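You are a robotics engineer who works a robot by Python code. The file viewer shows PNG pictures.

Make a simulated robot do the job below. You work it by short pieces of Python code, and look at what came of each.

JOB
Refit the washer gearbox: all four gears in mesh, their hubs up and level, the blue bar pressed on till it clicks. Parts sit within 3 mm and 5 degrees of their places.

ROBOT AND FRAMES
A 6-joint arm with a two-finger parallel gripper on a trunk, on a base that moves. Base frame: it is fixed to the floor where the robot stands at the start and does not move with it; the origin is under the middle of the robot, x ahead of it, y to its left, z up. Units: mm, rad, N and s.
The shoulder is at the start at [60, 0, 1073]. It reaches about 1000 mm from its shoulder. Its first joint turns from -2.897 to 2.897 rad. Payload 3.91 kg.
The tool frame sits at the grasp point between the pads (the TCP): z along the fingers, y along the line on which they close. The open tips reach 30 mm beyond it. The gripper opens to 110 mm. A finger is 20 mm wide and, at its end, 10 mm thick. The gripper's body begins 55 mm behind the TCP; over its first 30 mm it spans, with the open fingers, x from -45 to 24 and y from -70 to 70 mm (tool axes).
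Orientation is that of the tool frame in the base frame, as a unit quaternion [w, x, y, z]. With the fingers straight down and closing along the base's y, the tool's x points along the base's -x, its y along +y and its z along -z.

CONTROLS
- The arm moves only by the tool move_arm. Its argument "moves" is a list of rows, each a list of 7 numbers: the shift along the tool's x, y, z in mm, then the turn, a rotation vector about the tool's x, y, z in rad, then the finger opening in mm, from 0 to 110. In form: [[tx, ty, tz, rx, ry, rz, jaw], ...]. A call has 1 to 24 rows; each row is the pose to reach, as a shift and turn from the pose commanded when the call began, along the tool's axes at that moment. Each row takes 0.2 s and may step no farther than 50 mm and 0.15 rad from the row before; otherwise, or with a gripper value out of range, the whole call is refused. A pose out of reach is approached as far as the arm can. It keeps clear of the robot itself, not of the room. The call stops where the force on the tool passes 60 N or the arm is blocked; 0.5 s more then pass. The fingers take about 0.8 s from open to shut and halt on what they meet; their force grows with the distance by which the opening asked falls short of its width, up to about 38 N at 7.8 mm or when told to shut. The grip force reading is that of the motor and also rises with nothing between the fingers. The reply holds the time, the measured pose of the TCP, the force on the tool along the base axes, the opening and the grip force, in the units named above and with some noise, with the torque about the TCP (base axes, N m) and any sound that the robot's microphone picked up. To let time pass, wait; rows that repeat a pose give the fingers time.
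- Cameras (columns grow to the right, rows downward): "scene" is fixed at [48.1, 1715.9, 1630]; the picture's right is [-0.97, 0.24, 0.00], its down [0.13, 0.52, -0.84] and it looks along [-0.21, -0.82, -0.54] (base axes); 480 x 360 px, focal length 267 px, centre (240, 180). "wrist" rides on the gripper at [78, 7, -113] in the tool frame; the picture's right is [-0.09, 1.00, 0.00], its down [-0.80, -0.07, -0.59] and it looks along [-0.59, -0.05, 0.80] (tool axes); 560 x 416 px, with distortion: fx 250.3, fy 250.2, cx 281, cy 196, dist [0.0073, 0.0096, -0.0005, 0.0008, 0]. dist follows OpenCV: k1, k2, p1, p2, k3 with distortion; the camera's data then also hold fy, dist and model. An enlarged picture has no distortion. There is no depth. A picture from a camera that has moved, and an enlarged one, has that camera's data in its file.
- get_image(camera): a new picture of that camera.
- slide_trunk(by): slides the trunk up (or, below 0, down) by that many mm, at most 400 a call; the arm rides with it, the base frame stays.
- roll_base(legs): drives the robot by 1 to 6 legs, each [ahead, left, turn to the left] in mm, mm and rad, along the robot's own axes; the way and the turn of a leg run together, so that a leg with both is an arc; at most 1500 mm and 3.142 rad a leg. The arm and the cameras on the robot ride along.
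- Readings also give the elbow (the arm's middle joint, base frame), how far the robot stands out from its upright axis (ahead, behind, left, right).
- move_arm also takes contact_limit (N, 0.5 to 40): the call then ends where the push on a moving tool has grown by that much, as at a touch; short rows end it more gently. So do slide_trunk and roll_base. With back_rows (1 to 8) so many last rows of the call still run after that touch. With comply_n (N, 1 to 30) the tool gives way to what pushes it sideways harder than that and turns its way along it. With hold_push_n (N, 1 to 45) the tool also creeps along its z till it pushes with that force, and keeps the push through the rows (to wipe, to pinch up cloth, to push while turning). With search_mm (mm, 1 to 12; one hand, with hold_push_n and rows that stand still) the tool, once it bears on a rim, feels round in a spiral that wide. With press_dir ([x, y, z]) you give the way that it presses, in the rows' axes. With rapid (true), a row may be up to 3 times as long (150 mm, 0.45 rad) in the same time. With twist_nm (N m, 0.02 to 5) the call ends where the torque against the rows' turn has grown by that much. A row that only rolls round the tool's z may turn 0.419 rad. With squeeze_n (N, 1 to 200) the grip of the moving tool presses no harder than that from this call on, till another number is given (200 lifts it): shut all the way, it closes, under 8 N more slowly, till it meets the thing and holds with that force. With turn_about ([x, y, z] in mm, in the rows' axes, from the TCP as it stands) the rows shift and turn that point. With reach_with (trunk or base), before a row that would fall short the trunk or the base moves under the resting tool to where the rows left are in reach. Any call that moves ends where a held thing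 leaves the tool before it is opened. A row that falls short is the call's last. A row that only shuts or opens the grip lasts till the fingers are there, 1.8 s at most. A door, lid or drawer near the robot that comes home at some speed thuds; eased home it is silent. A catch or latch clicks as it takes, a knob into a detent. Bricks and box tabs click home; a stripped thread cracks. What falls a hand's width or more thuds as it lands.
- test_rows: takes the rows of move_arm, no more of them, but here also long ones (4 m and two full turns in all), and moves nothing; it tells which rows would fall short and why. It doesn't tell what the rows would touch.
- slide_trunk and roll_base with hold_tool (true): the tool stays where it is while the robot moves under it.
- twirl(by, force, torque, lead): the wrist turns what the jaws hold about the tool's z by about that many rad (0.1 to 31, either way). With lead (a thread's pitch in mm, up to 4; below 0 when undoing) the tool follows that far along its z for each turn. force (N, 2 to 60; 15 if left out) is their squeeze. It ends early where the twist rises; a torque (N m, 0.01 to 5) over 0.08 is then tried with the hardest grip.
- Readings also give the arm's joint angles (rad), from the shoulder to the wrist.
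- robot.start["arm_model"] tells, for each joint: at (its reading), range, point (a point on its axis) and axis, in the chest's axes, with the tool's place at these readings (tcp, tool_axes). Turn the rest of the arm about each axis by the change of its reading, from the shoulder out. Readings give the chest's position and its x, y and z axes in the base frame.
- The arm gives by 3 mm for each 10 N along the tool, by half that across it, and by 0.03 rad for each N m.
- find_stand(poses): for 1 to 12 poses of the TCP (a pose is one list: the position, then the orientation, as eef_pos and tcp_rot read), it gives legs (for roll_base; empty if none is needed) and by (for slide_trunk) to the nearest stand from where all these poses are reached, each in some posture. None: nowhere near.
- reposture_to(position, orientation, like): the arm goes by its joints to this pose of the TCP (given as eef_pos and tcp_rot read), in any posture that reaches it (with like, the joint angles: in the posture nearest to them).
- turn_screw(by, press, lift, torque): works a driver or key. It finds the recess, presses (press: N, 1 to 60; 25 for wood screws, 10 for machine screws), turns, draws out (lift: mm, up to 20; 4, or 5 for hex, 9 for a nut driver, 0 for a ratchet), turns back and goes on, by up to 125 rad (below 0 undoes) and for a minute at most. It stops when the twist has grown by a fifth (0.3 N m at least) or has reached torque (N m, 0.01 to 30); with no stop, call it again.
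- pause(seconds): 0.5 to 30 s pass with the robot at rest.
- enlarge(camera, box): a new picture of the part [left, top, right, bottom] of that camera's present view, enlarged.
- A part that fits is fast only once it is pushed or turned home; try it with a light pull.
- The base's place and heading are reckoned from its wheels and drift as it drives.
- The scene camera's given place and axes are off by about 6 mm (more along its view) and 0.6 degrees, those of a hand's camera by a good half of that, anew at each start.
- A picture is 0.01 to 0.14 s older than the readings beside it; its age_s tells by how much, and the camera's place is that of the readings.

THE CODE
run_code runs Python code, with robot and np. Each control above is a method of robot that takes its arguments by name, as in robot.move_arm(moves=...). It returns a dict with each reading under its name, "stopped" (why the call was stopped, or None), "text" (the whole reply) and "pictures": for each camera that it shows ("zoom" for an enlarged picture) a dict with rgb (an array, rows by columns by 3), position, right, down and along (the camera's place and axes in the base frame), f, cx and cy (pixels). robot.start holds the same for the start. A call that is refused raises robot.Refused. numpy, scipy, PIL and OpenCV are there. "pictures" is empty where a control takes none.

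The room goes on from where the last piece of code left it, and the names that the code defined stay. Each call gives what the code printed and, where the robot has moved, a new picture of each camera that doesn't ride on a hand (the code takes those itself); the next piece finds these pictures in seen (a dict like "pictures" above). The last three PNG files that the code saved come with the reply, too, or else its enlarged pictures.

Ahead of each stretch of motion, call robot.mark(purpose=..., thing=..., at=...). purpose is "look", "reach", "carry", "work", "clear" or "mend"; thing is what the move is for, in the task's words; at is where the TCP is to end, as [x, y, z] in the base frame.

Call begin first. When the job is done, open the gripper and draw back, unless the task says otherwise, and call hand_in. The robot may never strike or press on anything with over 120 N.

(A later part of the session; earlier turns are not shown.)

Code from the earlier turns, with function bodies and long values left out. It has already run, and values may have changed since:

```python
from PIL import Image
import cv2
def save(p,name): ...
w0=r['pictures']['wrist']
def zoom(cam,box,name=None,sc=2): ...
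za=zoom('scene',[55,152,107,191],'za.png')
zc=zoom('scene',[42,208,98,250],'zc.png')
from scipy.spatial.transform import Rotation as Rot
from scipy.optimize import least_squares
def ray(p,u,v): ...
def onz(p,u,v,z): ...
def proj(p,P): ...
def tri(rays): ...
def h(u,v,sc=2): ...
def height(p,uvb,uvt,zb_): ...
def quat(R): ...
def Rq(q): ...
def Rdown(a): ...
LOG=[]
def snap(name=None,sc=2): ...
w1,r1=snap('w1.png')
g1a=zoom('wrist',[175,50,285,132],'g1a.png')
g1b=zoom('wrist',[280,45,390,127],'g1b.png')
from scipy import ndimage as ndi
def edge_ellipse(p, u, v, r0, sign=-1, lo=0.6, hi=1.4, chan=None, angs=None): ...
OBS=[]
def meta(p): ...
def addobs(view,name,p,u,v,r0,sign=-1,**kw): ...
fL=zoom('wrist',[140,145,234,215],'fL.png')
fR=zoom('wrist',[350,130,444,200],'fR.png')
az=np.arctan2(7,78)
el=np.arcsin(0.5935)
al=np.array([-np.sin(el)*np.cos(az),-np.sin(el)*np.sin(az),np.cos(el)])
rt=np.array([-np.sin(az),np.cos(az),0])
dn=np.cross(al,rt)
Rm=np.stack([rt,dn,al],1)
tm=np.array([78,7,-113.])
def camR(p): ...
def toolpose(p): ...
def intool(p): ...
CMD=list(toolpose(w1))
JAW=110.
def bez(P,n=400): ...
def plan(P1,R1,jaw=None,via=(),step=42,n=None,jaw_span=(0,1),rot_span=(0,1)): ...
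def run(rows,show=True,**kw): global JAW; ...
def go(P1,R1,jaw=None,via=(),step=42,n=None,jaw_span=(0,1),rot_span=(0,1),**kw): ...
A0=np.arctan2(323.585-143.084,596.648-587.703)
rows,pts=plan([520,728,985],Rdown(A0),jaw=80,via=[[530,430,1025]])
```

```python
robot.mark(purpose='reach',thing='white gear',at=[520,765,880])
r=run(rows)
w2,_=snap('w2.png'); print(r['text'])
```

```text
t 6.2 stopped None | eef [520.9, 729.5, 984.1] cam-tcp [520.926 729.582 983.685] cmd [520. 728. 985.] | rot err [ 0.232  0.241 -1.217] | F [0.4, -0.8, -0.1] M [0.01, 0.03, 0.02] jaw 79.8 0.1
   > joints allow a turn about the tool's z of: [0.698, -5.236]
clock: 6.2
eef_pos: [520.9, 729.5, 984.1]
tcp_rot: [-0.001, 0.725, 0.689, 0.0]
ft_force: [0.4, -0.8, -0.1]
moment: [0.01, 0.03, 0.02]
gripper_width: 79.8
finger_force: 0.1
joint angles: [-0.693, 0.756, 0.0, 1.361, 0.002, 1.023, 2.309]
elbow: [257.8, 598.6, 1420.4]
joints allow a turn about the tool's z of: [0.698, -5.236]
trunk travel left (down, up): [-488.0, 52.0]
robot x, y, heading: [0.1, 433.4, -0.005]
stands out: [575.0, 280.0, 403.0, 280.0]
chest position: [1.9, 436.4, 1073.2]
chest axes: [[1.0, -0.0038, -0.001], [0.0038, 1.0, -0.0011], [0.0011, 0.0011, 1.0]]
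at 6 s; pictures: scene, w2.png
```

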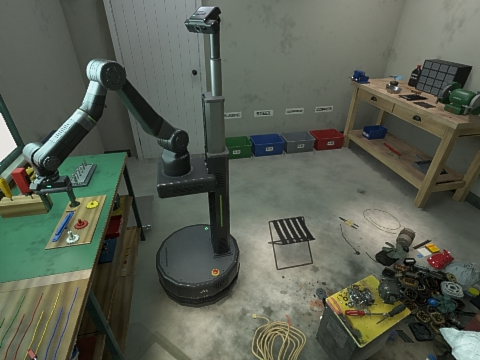

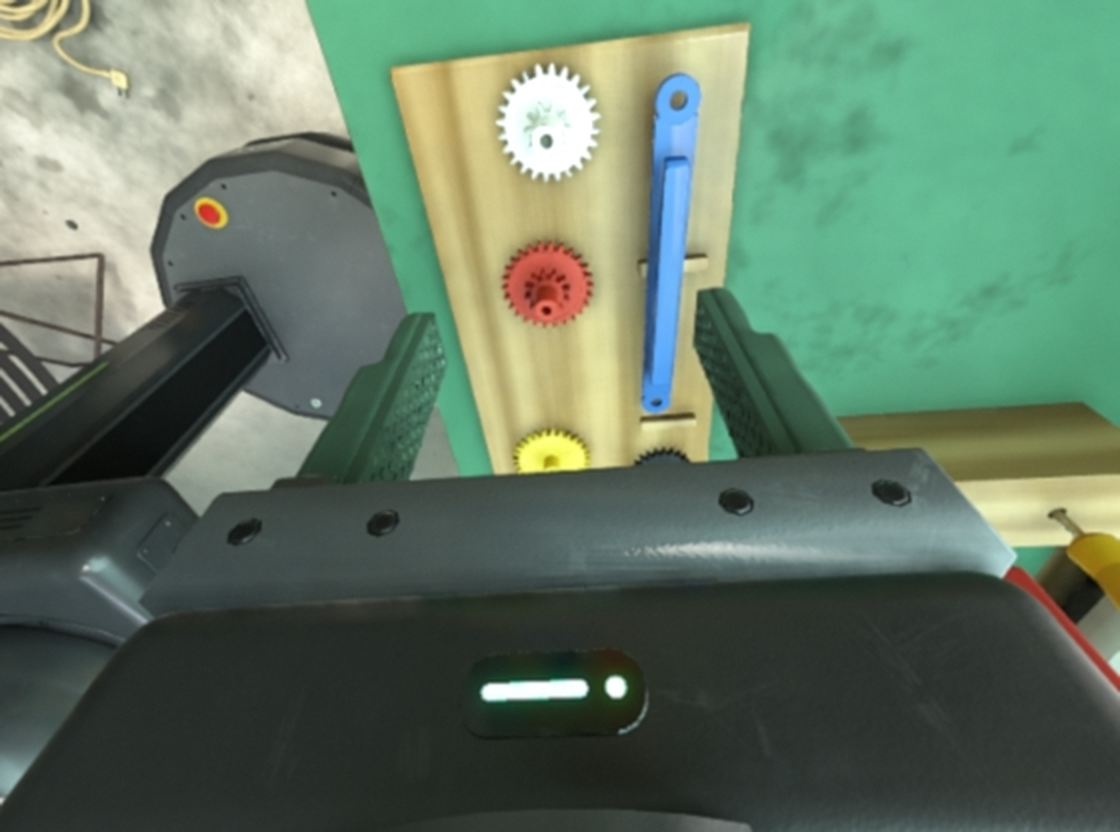

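```python
def zat(u,v,w=94,name=None):
    hh=w*416/560; l=min(max(u-w/2,0),560-w); t=min(max(v-hh/2,0),416-hh)
    return zoom('wrist',[int(round(l)),int(round(t)),int(round(l+w)),int(round(t+hh))],name)
v2w=zat(274,61,name='a.png'); v2r=zat(274,142,name='b.png')
v2b1=zat(339,60); v2b2=zat(330,195); v2b3=zat(335,130); v2y=zat(276,225)
def tile(ps,name,cols=2):
    ims=[p['rgb'] if isinstance(p,dict) else p for p in ps]
    while len(ims)%cols: ims.append(np.zeros_like(ims[0]))
    Image.fromarray(np.vstack([np.hstack(ims[i:i+cols]) for i in range(0,len(ims),cols)])).save(name)
tile([v2b1,v2b2,v2b3,v2y],'c.png')
v2fL=zat(210,175); v2fR=zat(355,165)
```

```text
at 6 s; pictures: a.png, b.png, c.png
```

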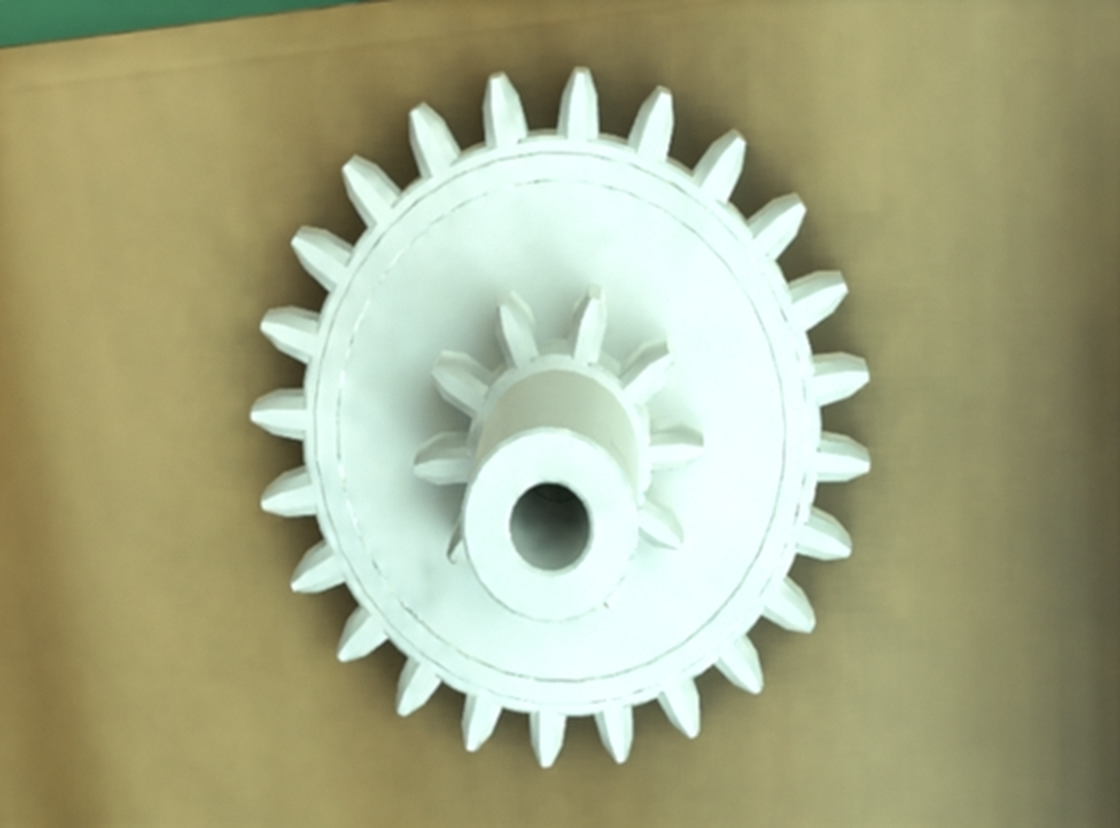

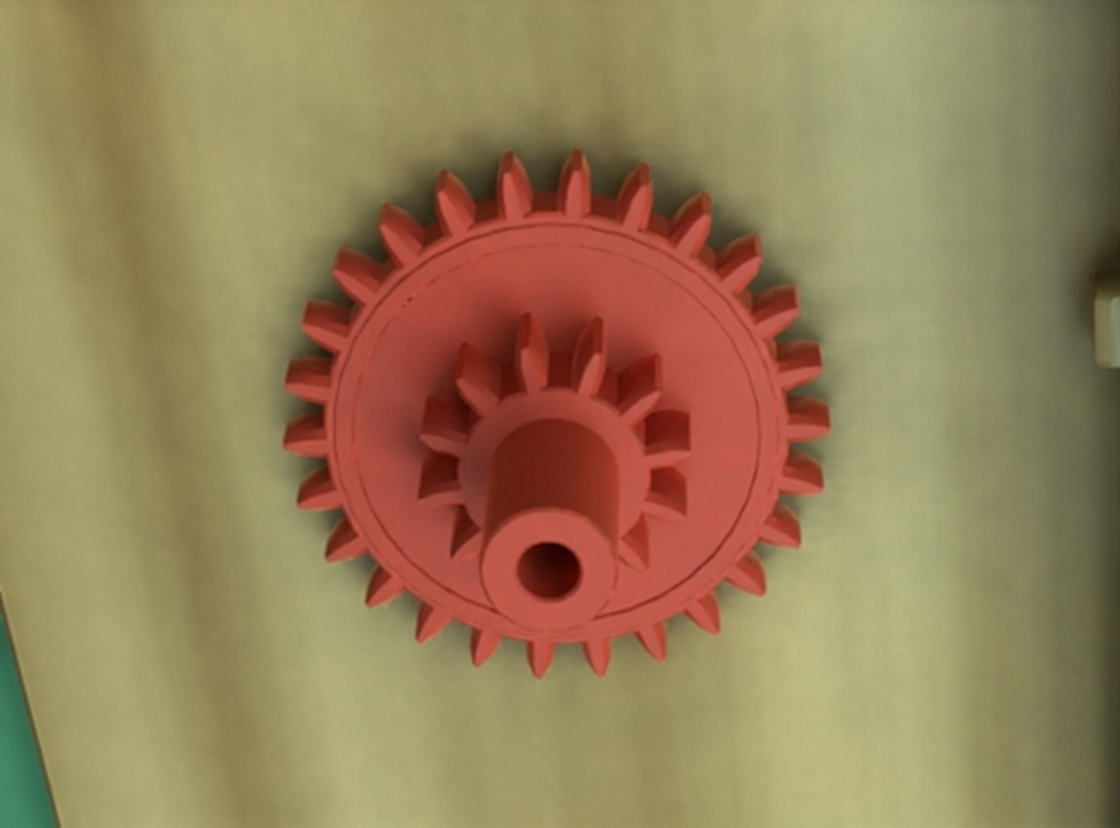

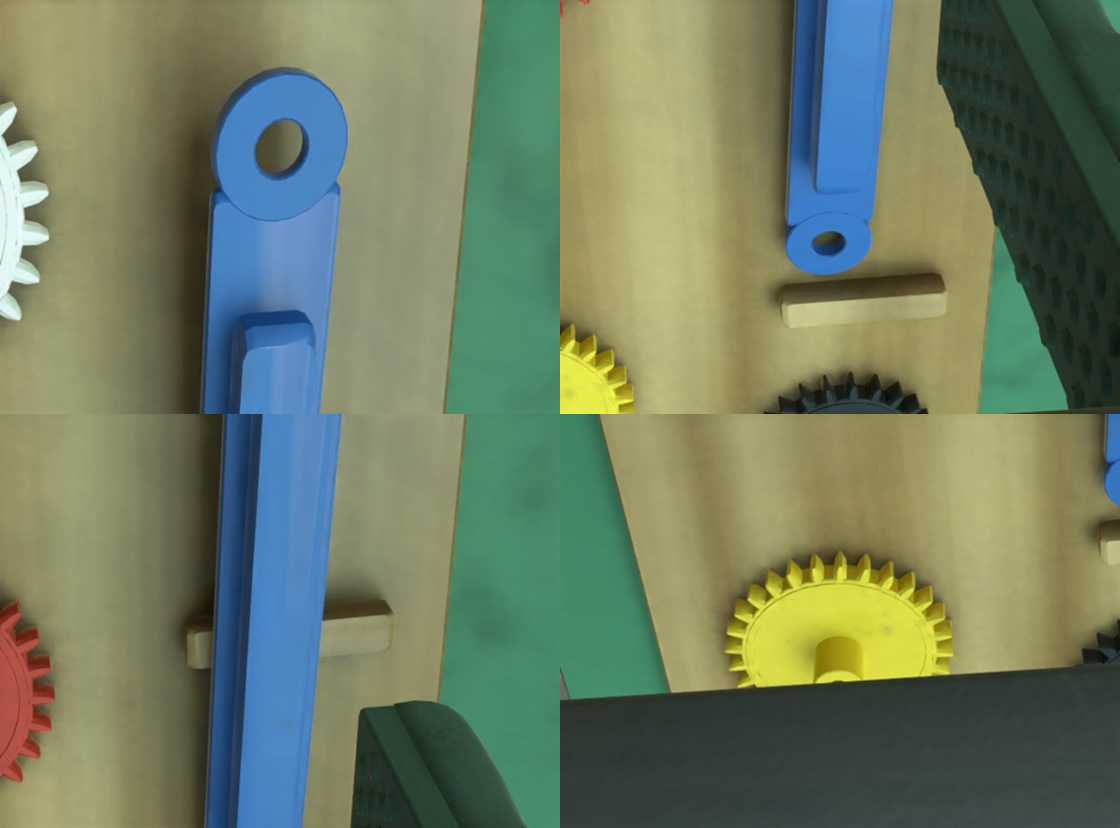

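```python
cw=addobs(2,'white',v2w,551,528,44,sign=1); cr=addobs(2,'red',v2r,549,571,31,sign=1)
cb1=addobs(2,'barA',v2b1,282*2,149*2,58,sign=-1,chan=[-0.5,0,1],lo=0.8,hi=1.25); cb2=addobs(2,'barB',v2b2,268*2,243*2,30,sign=1,chan=[0,0,1])
cb1=addobs(2,'barA',v2b1,282*2,149*2,58,sign=1,chan=[0,0,1],lo=0.8,hi=1.25)
tips=[(582,68),(662,88),(738,132),(800,198),(843,278),(868,372),(870,465),(850,550),(812,628),(760,690),(695,737),(621,762),(546,767),(472,750),(402,714),(340,658),(293,588),(262,505),(250,415),(262,320),(295,232),(350,158),(420,103),(498,70)]
def circ(P):
    P=np.array(P)[:,:2]; m=P.mean(0); Q=P-m; s=np.linalg.lstsq(np.c_[2*Q,np.ones(len(Q))],(Q**2).sum(1),rcond=None)[0]
    r=np.sqrt(s[2]+s[0]**2+s[1]**2); return s[:2]+m,round(r,3),round(np.std(np.linalg.norm(Q-s[:2],axis=1)),3)
for z in (810,815,820): print(z,circ([onz(v2w,*h(*t),z) for t in tips]))
def obs(view,name): return [o for o in OBS if o[0]==view and o[1]==name][0]
def ocirc(view,name,z):
    o=obs(view,name); return circ([onz(o[2],*t,z) for t in o[4]])
for z in (850,855,860): print(z,ocirc(2,'white',z),ocirc(2,'red',z-8))
print(tri([ray(v2w,*cw),ray(zc,*h(474,414))]),tri([ray(v2r,*cr),ray(zc,*h(636,198))]))
print(tri([ray(v2b1,*cb1),ray(zc,*h(217,540))]),tri([ray(v2b2,*cb2),ray(zc,*h(505,86))]))
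for n,t in [('pB',(524,110)),('a4',(500,205)),('a3',(463,267)),('a2',(430,323)),('a1',(393,385)),('pA',(341,413))]:
    o=obs(1,n); print(n,tri([ray(o[2],*o[3]),ray(za,*h(*t))]))
print('hub dia',np.linalg.norm(onz(v2w,*h(463,525),856)-onz(v2w,*h(639,520),856)))
```

```text
2 white [549.576 526.324] (40.3, 44.1) 0.1
2 red [549.013 570.403] (28.6, 32.4) 0.11
2 barA [569.427 300.172] (68.5, 71.4) 1.0
2 barB [537.067 486.604] (24.3, 33.8) 0.12
2 barA [563.529 296.299] (50.4, 61.6) 0.24
810 (array([518.736, 765.532]), np.float64(26.658), np.float64(0.097))
815 (array([518.966, 766.257]), np.float64(26.193), np.float64(0.095))
820 (array([519.196, 766.982]), np.float64(25.728), np.float64(0.093))
850 (array([518.762, 765.633]), np.float64(3.009), np.float64(0.017)) (array([504.623, 679.026]), np.float64(3.043), np.float64(0.037))
855 (array([519.028, 766.474]), np.float64(2.948), np.float64(0.017)) (array([505.158, 681.54 ]), np.float64(2.984), np.float64(0.036))
860 (array([519.294, 767.314]), np.float64(2.887), np.float64(0.017)) (array([505.694, 684.054]), np.float64(2.924), np.float64(0.036))
(array([521.815, 769.815, 866.25 ]), [np.float64(2.586517977298676), np.float64(2.5865179772986386)]) (array([507.604, 689.988, 862.095]), [np.float64(1.0900766082765843), np.float64(1.0900766082766702)])
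(array([581.766, 773.806, 843.209]), [np.float64(3.6186241935007977), np.float64(3.6186241935007843)]) (array([564.717, 605.7  , 842.186]), [np.float64(0.9741657621299998), np.float64(0.9741657621301709)])
pB (array([592.255, 147.003, 894.531]), [np.float64(6.257627505752999), np.float64(6.257627505752885)])
a4 (array([594.946, 183.927, 880.147]), [np.float64(6.59896683645388), np.float64(6.598966836454078)])
a3 (array([597.564, 220.548, 878.224]), [np.float64(6.866987856852116), np.float64(6.866987856852475)])
a2 (array([599.469, 253.821, 877.278]), [np.float64(6.852812134714051), np.float64(6.8528121347145206)])
a1 (array([601.528, 289.352, 876.34 ]), [np.float64(6.907321126814274), np.float64(6.9073211268141534)])
pA (array([603.403, 325.614, 888.085]), [np.float64(6.670981154098465), np.float64(6.6709811540983806)])
hub dia 12.87179460027886
at 6 s; pictures: none, as the robot has not moved
```

```python
robot.mark(purpose='reach',thing='white gear',at=[518,766,868])
r=go([517,765,906],Rdown(A0),jaw=34,via=[[517,765,950]])
w3,_=snap('w3.png')
uv=proj(w3,[519,766.5,840])[0]; v3w=zat(*uv,name='a.png'); 
uv=proj(w3,[505,681.5,835])[0]; v3r=zat(*uv)
uv=proj(w3,[577,772,835])[0]; v3b1=zat(*uv)
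tile([v3r,v3b1],'b.png')
```

```text
t 8.0 stopped None | eef [516.4, 765.6, 905.3] cam-tcp [515.768 765.662 905.41 ] cmd [517. 765. 906.] | rot err [-4.394 -2.934 -1.429] | F [0.4, -0.8, -0.3] M [-0.03, 0.02, -0.01] jaw 33.6 0.0
   > joints allow a turn about the tool's z of: [0.524, -5.236]
at 8 s; pictures: scene, w3.png, a.png, b.png
```

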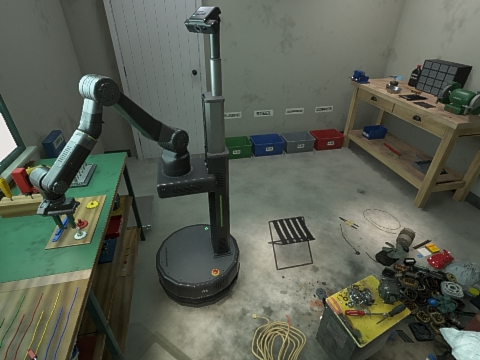

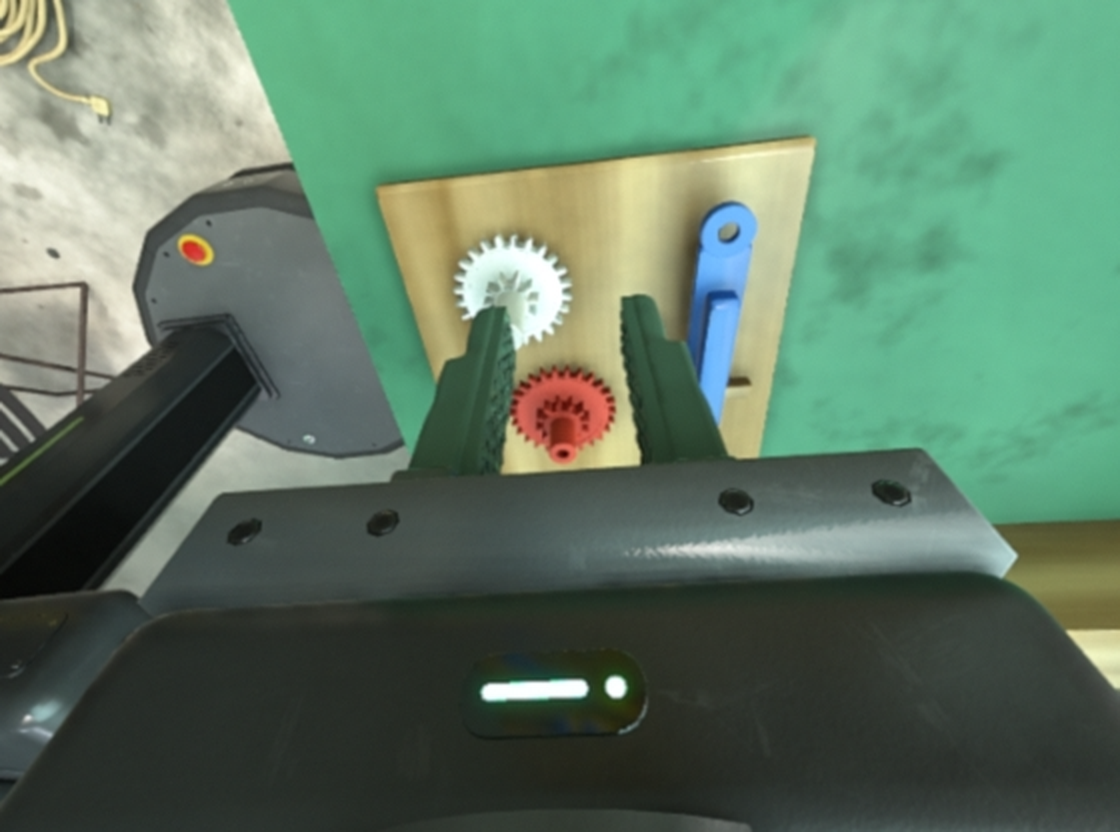

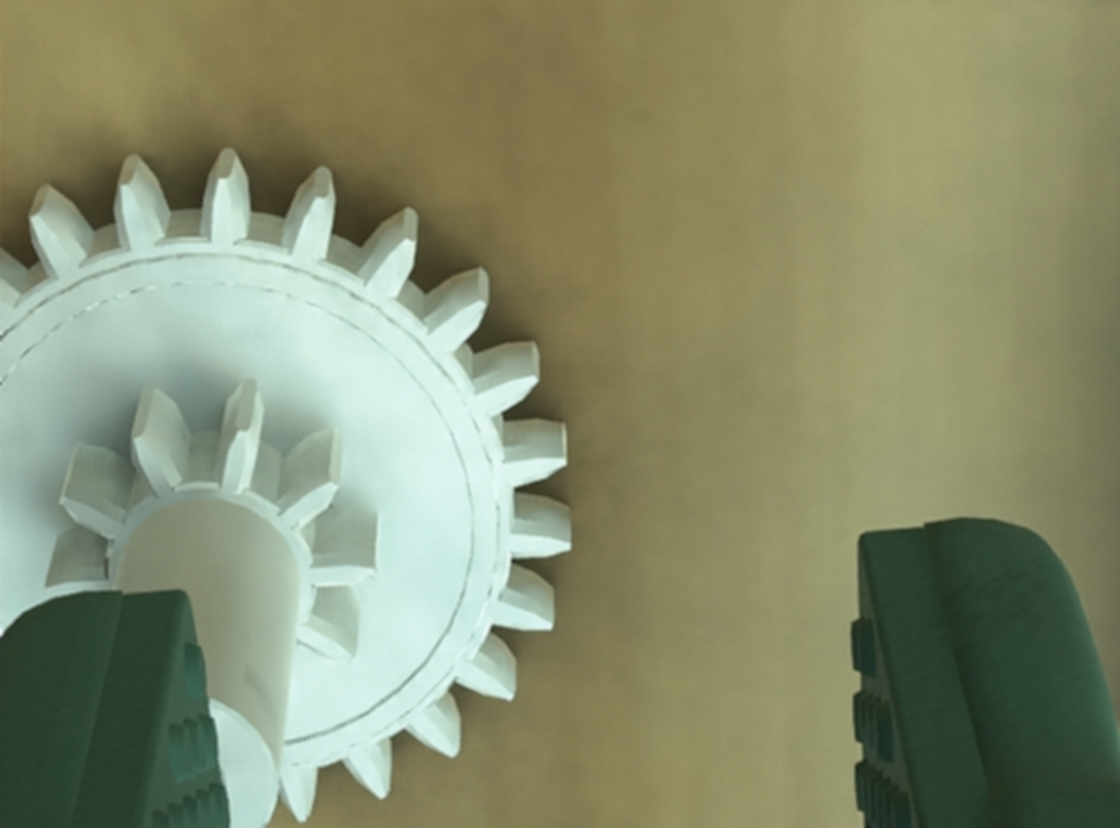

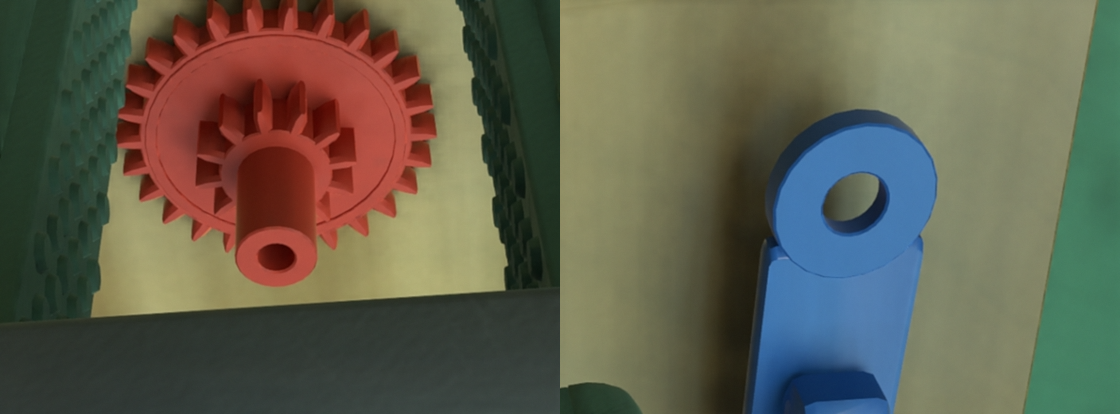

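```python
zc2=zoom('scene',[42,208,98,250])
v3w2=zat(256,146,name='a.png')
tile([zc,zc2],'b.png')
cr=addobs(3,'red',v3r,276*2,257*2,32,sign=1)
print(tri([ray(v3r,*cr),ray(obs(2,'red')[2],*obs(2,'red')[3])]))
tips3=[(47,185),(133,155),(228,148),(323,167),(411,208),(483,270),(535,345),(566,430),(570,520),(553,610),(515,690),(455,752),(383,797),(303,820)]
print(circ([onz(v3w,*h(*t),816) for t in tips3]))
```

```text
3 red [551.974 513.626] (27.0, 37.7) 0.12
(array([504.693, 681.139, 846.204]), [np.float64(0.3947371686093526), np.float64(0.3947371686093262)])
(array([491.641, 751.724]), np.float64(26.988), np.float64(0.308))
at 8 s; pictures: a.png, b.png
```

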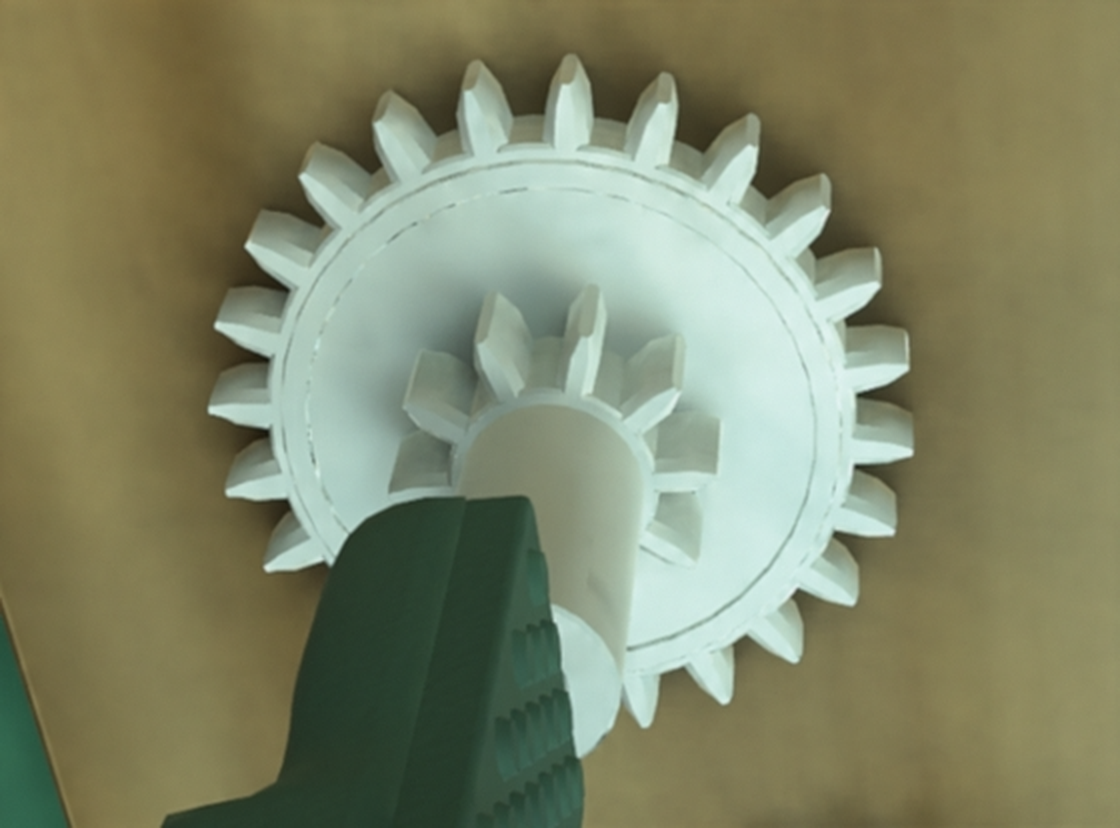

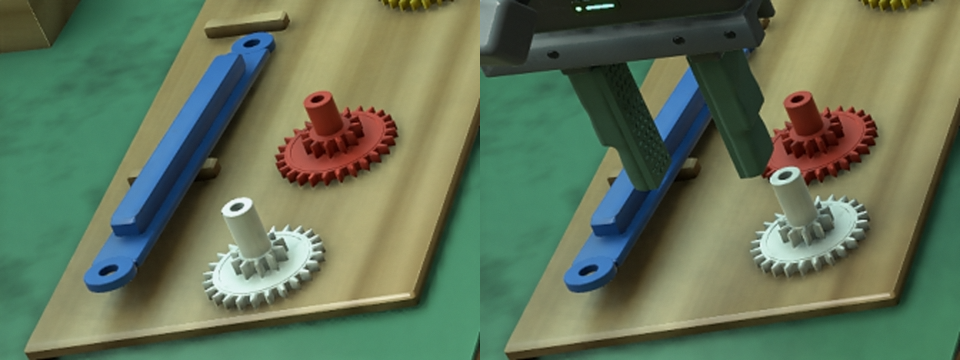

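```python
def sample(p,P,g):
    uv=proj(p,P); return ndi.map_coordinates(g,[uv[:,1],uv[:,0]],order=1,mode='nearest')
def ring(p,c,z,r,mode='dark',w=0.8,angs=None,chan=(1/3,1/3,1/3),fixr=False):
    g=ndi.gaussian_filter(p['rgb'].astype(float)@np.array(chan),0.7); c=np.array(c,float)
    A=np.radians(np.arange(0,360,3.) if angs is None else np.array(angs,float))
    for it in range(3):
        rs=np.arange(r-w,r+w,0.02); pts=[]
        for a in A:
            pr=sample(p,np.c_[c[0]+rs*np.cos(a),c[1]+rs*np.sin(a),np.full(len(rs),z)],g)
            if mode=='dark': s=ndi.gaussian_filter1d(pr,20,mode='nearest')-ndi.gaussian_filter1d(pr,2,mode='nearest')
            else: s=(1 if mode=='up' else -1)*ndi.gaussian_filter1d(pr,4,order=1,mode='nearest')
            k=np.argmax(s); pts.append(c+rs[k]*np.array([np.cos(a),np.sin(a)]))
        pts=np.array(pts)
        f=lambda x:np.linalg.norm(pts-x[:2],axis=1)-(r if fixr else x[2])
        s=least_squares(f,[*c,r],loss='cauchy',f_scale=0.06); c=s.x[:2]
        if not fixr: r=s.x[2]
    e=np.abs(f(s.x)); return c,round(float(r),3),round(float(np.mean(e<0.12)),2)
def rect(p,c,z,half=32,ppm=12):
    n=int(2*half*ppm); t=(np.arange(n)+.5)/ppm-half
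    X,Y=np.meshgrid(c[0]+t,c[1]-t); uv=proj(p,np.c_[X.ravel(),Y.ravel(),np.full(X.size,z)]).astype(np.float32)
    return cv2.remap(p['rgb'],uv[:,0].reshape(n,n),uv[:,1].reshape(n,n),cv2.INTER_CUBIC)
for z in (818,820,822):
    a=circ([onz(v2w,*h(*t),z) for t in [(560,152),(313,420),(808,430),(560,703)]]); print(z,ring(v2w,a[0],z,a[1]))
    a=circ([onz(v3w2,*h(*t),z) for t in [(560,160),(283,400),(843,410),(640,668)]]); print(z,ring(v3w2,a[0],z,a[1],angs=np.arange(-70,200,3)))
    a=circ([onz(v2r,*h(*t),z) for t in [(560,224),(337,420),(779,430),(620,625)]]); print(z,'red',ring(v2r,a[0],z,a[1]))
    a=circ([onz(v3r,*t,z) for t in [(278,35),(147,130),(406,130),(340,215)]]); print(z,'red',ring(v3r,a[0],z,a[1]))
print(onz(zc2,785-480,174,855)-onz(zc,237,207,855))
for p,uv in [(v3w,(187,591)),(v3w,(859,532))]: print(onz(intool(p),*h(*uv),30))
```

```text
818 (array([519.084, 766.487]), 20.512, 0.6)
818 (array([492.199, 751.364]), 20.541, 0.77)
818 red (array([505.132, 681.361]), 22.472, 0.59)
818 red (array([504.584, 682.769]), 21.448, 0.32)
820 (array([519.177, 766.778]), 20.365, 0.59)
820 (array([492.539, 752.283]), 20.338, 0.73)
820 red (array([505.324, 682.26 ]), 22.311, 0.58)
820 red (array([504.85 , 684.381]), 21.217, 0.3)
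822 (array([519.268, 767.069]), 20.218, 0.59)
822 (array([492.882, 753.204]), 20.134, 0.74)
822 red (array([505.516, 683.162]), 22.15, 0.58)
822 red (array([505.064, 685.993]), 20.999, 0.31)
[-25.905 -17.13    0.   ]
[  8.028 -16.709  30.   ]
[ 8.257 18.969 30.   ]
at 8 s; pictures: none, as the robot has not moved
```

```python
robot.mark(purpose='reach',thing='white gear',at=[492.3,752,866])
r=go([492.3,752,890],Rdown(A0),jaw=30,via=[[495,753.5,904]],n=3)
w4,_=snap()
v4w=zat(*proj(w4,[492.4,752,830])[0],name='a.png'); v4b1=zat(*proj(w4,[577,772,835])[0])
print(ring(v4w,[492.4,752],819.4,20.4))
uv=proj(v4w,[492.4,752,854.5])[0]
c=addobs(4,'white2',v4w,*(uv*2),52,sign=1); print(ocirc(4,'white2',854.5))
P,R=toolpose(w4); print(R.T@(np.r_[ocirc(4,'white2',854.5)[0],854.5]-P))
```

```text
t 9.0 stopped None | eef [490.2, 754.1, 891.1] cam-tcp [491.47  754.33  890.451] cmd [492.3 752.  890. ] | rot err [-4.674 -1.195 -1.445] | F [-0.3, 0.0, 0.3] M [0.0, 0.02, 0.03] jaw 30.9 0.1
   > joints allow a turn about the tool's z of: [0.524, -5.411]
(array([492.964, 752.188]), 20.413, 0.57)
4 white2 [567.024 603.854] (46.2, 52.3) 0.09
(array([492.871, 751.448]), np.float64(2.962), np.float64(0.011))
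[-2.641  1.494 35.965]
at 9 s; pictures: scene, a.png
```

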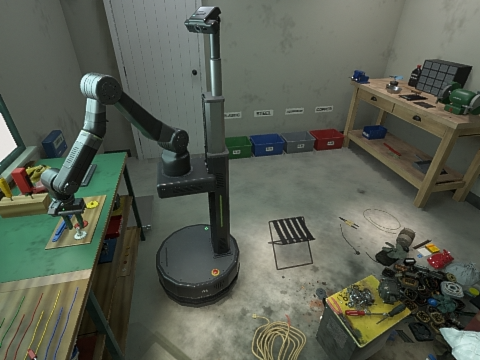

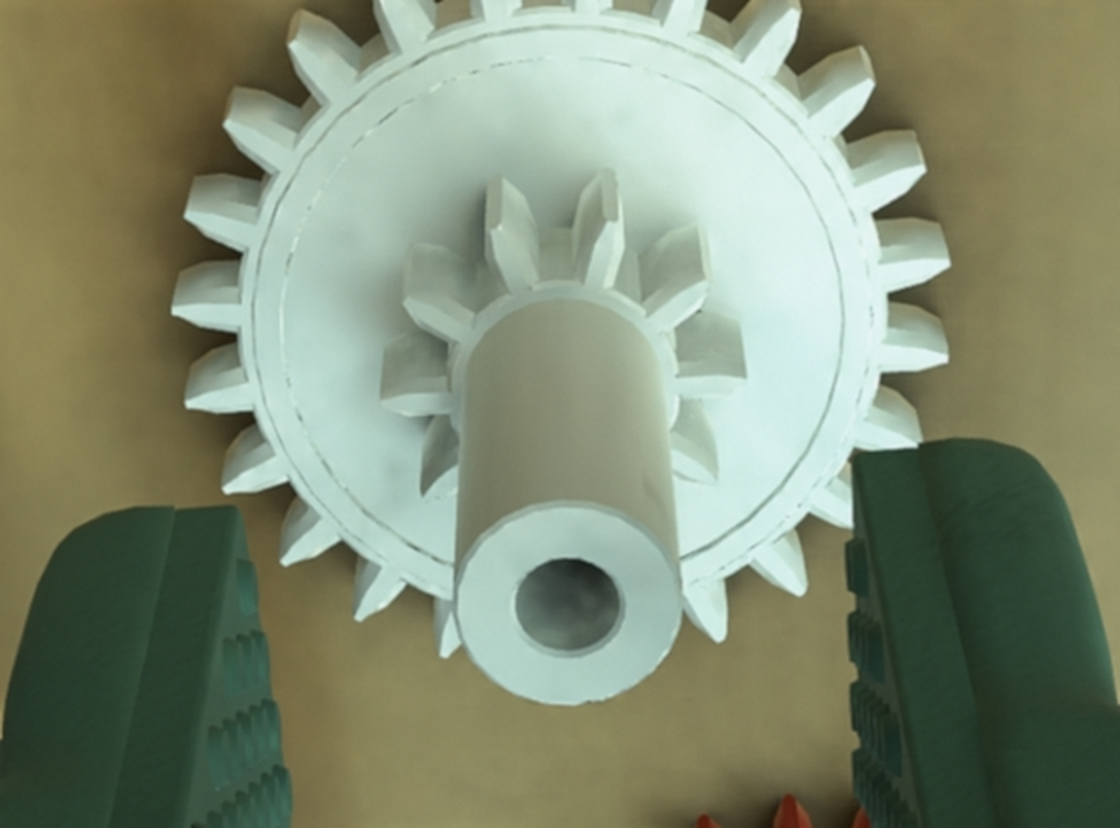

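```python
def tilt(R,rx=0,ry=0,rz=0): return Rot.from_rotvec([rx,ry,rz]).as_matrix()@R
RG=tilt(Rdown(A0),0.003,0.0015,0.001)
rows,_=plan(np.array([492.4,751,865.5]),RG,jaw=24,n=3)
rows.append(rows[-1][:6]+[0])
r=run(rows)
w5,_=snap()
v5w=zat(*proj(w5,[492.9,752.2,835])[0],w=110,name='a.png')
print(ring(v5w,[492.9,752.2],819.4,20.4,angs=np.arange(0,180,3)))
uv=proj(v5w,[492.9,752.2,855.8])[0]
c=addobs(5,'white_h',v5w,*(uv*2),55,sign=1); print(ocirc(5,'white_h',855.8))
P,R=toolpose(w5); print(R.T@(np.r_[ocirc(5,'white_h',855.8)[0],855.8]-P))
```

```text
t 10.4 stopped None | eef [490.0, 752.4, 866.3] cam-tcp [491.281 753.02  867.373] cmd [492.4 751.  865.5] | rot err [-2.474 -0.259 -2.642] | F [0.0, 0.3, -0.7] M [0.03, 0.01, 0.01] jaw 11.7 38.7
   > joints allow a turn about the tool's z of: [0.524, -5.236]
(array([492.967, 752.241]), 20.726, 0.37)
5 white_h [552.948 611.202] (47.0, 50.7) 0.32
(array([492.232, 750.596]), np.float64(3.161), np.float64(0.117))
[-2.378  1.088 11.57 ]
at 10 s; pictures: scene, a.png
```

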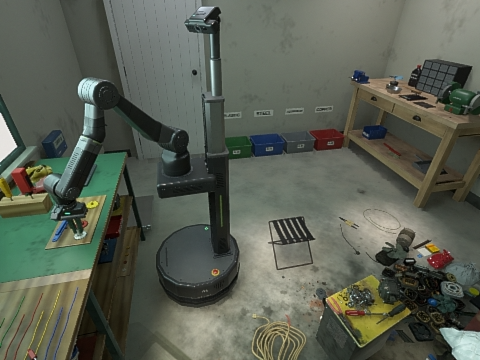

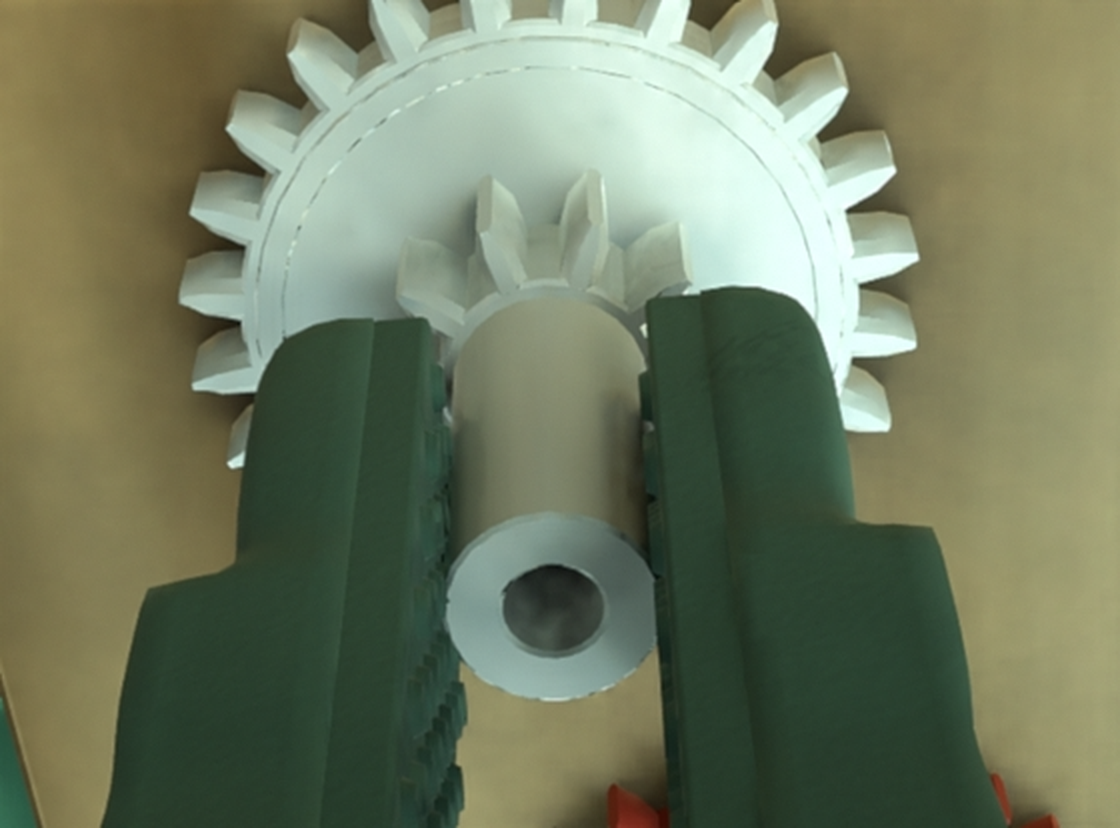

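```python
robot.mark(purpose='carry',thing='white gear',at=[595.5,288,886])
rows,pts=plan(np.array([595.5,288,938]),RG,jaw=0,via=[[492.4,751,1010],[595.5,288,1020]]); print(pts[:5],pts[-5:])
r=run(rows)
w6,_=snap('w6.png')
```

```text
[[492.501 750.548 873.219]
 [493.996 743.832 895.258]
 [499.415 719.498 924.485]
 [506.826 686.214 945.688]
 [514.927 649.837 960.781]] [[575.474 377.934 984.504]
 [584.05  339.421 976.75 ]
 [591.818 304.536 962.3  ]
 [595.192 289.384 945.562]
 [595.5   288.    938.   ]]
t 14.6 stopped None | eef [595.4, 289.9, 939.0] cam-tcp [595.964 289.961 940.019] cmd [595.5 288.  938. ] | rot err [-0.418  0.274 -3.381] | F [0.6, -0.4, -0.3] M [0.01, 0.03, 0.0] jaw 11.7 37.9
   > joints allow a turn about the tool's z of: [1.396, -4.363]
at 15 s; pictures: scene, w6.png
```

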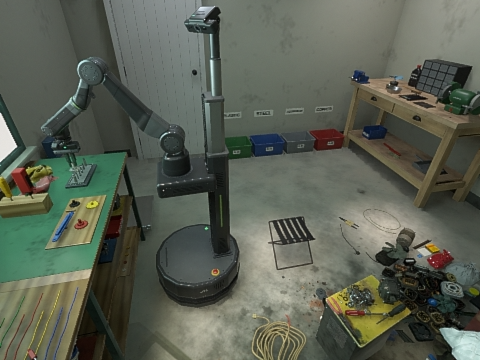

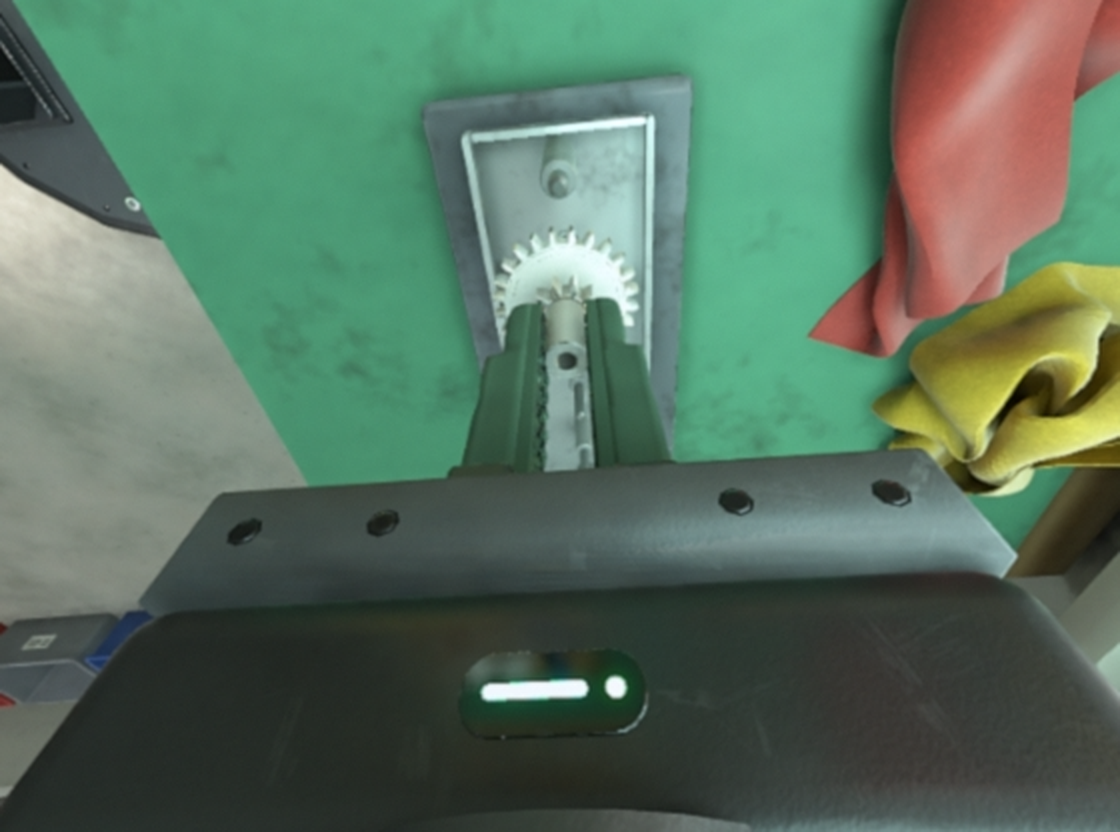

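```python
v6p=zat(279,88,name='a.png'); v6g=zat(283,145); v6a=zat(285,203,name='b.png')
za6=zoom('scene',[55,148,107,187],'c.png')
v6c1=zat(245,70); v6c2=zat(315,65)
for n in ['pA','a1','a2','a3','a4','pB']:
    o=obs(1,n); X=onz(o[2],*o[3],871.5 if n[0]=='a' else 883); print(n,X,proj(w6,X)*2)
```

```text
pA [598.06  325.255 883.   ] [[553.484 187.855]]
a1 [595.831 288.376 871.5  ] [[562.62  280.028]]
a2 [594.062 252.437 871.5  ] [[570.263 358.444]]
a3 [592.376 218.459 871.5  ] [[576.202 419.515]]
a4 [590.492 180.554 871.5  ] [[581.747 476.412]]
pB [588.937 141.156 883.   ] [[588.132 543.062]]
at 15 s; pictures: a.png, b.png, c.png
```

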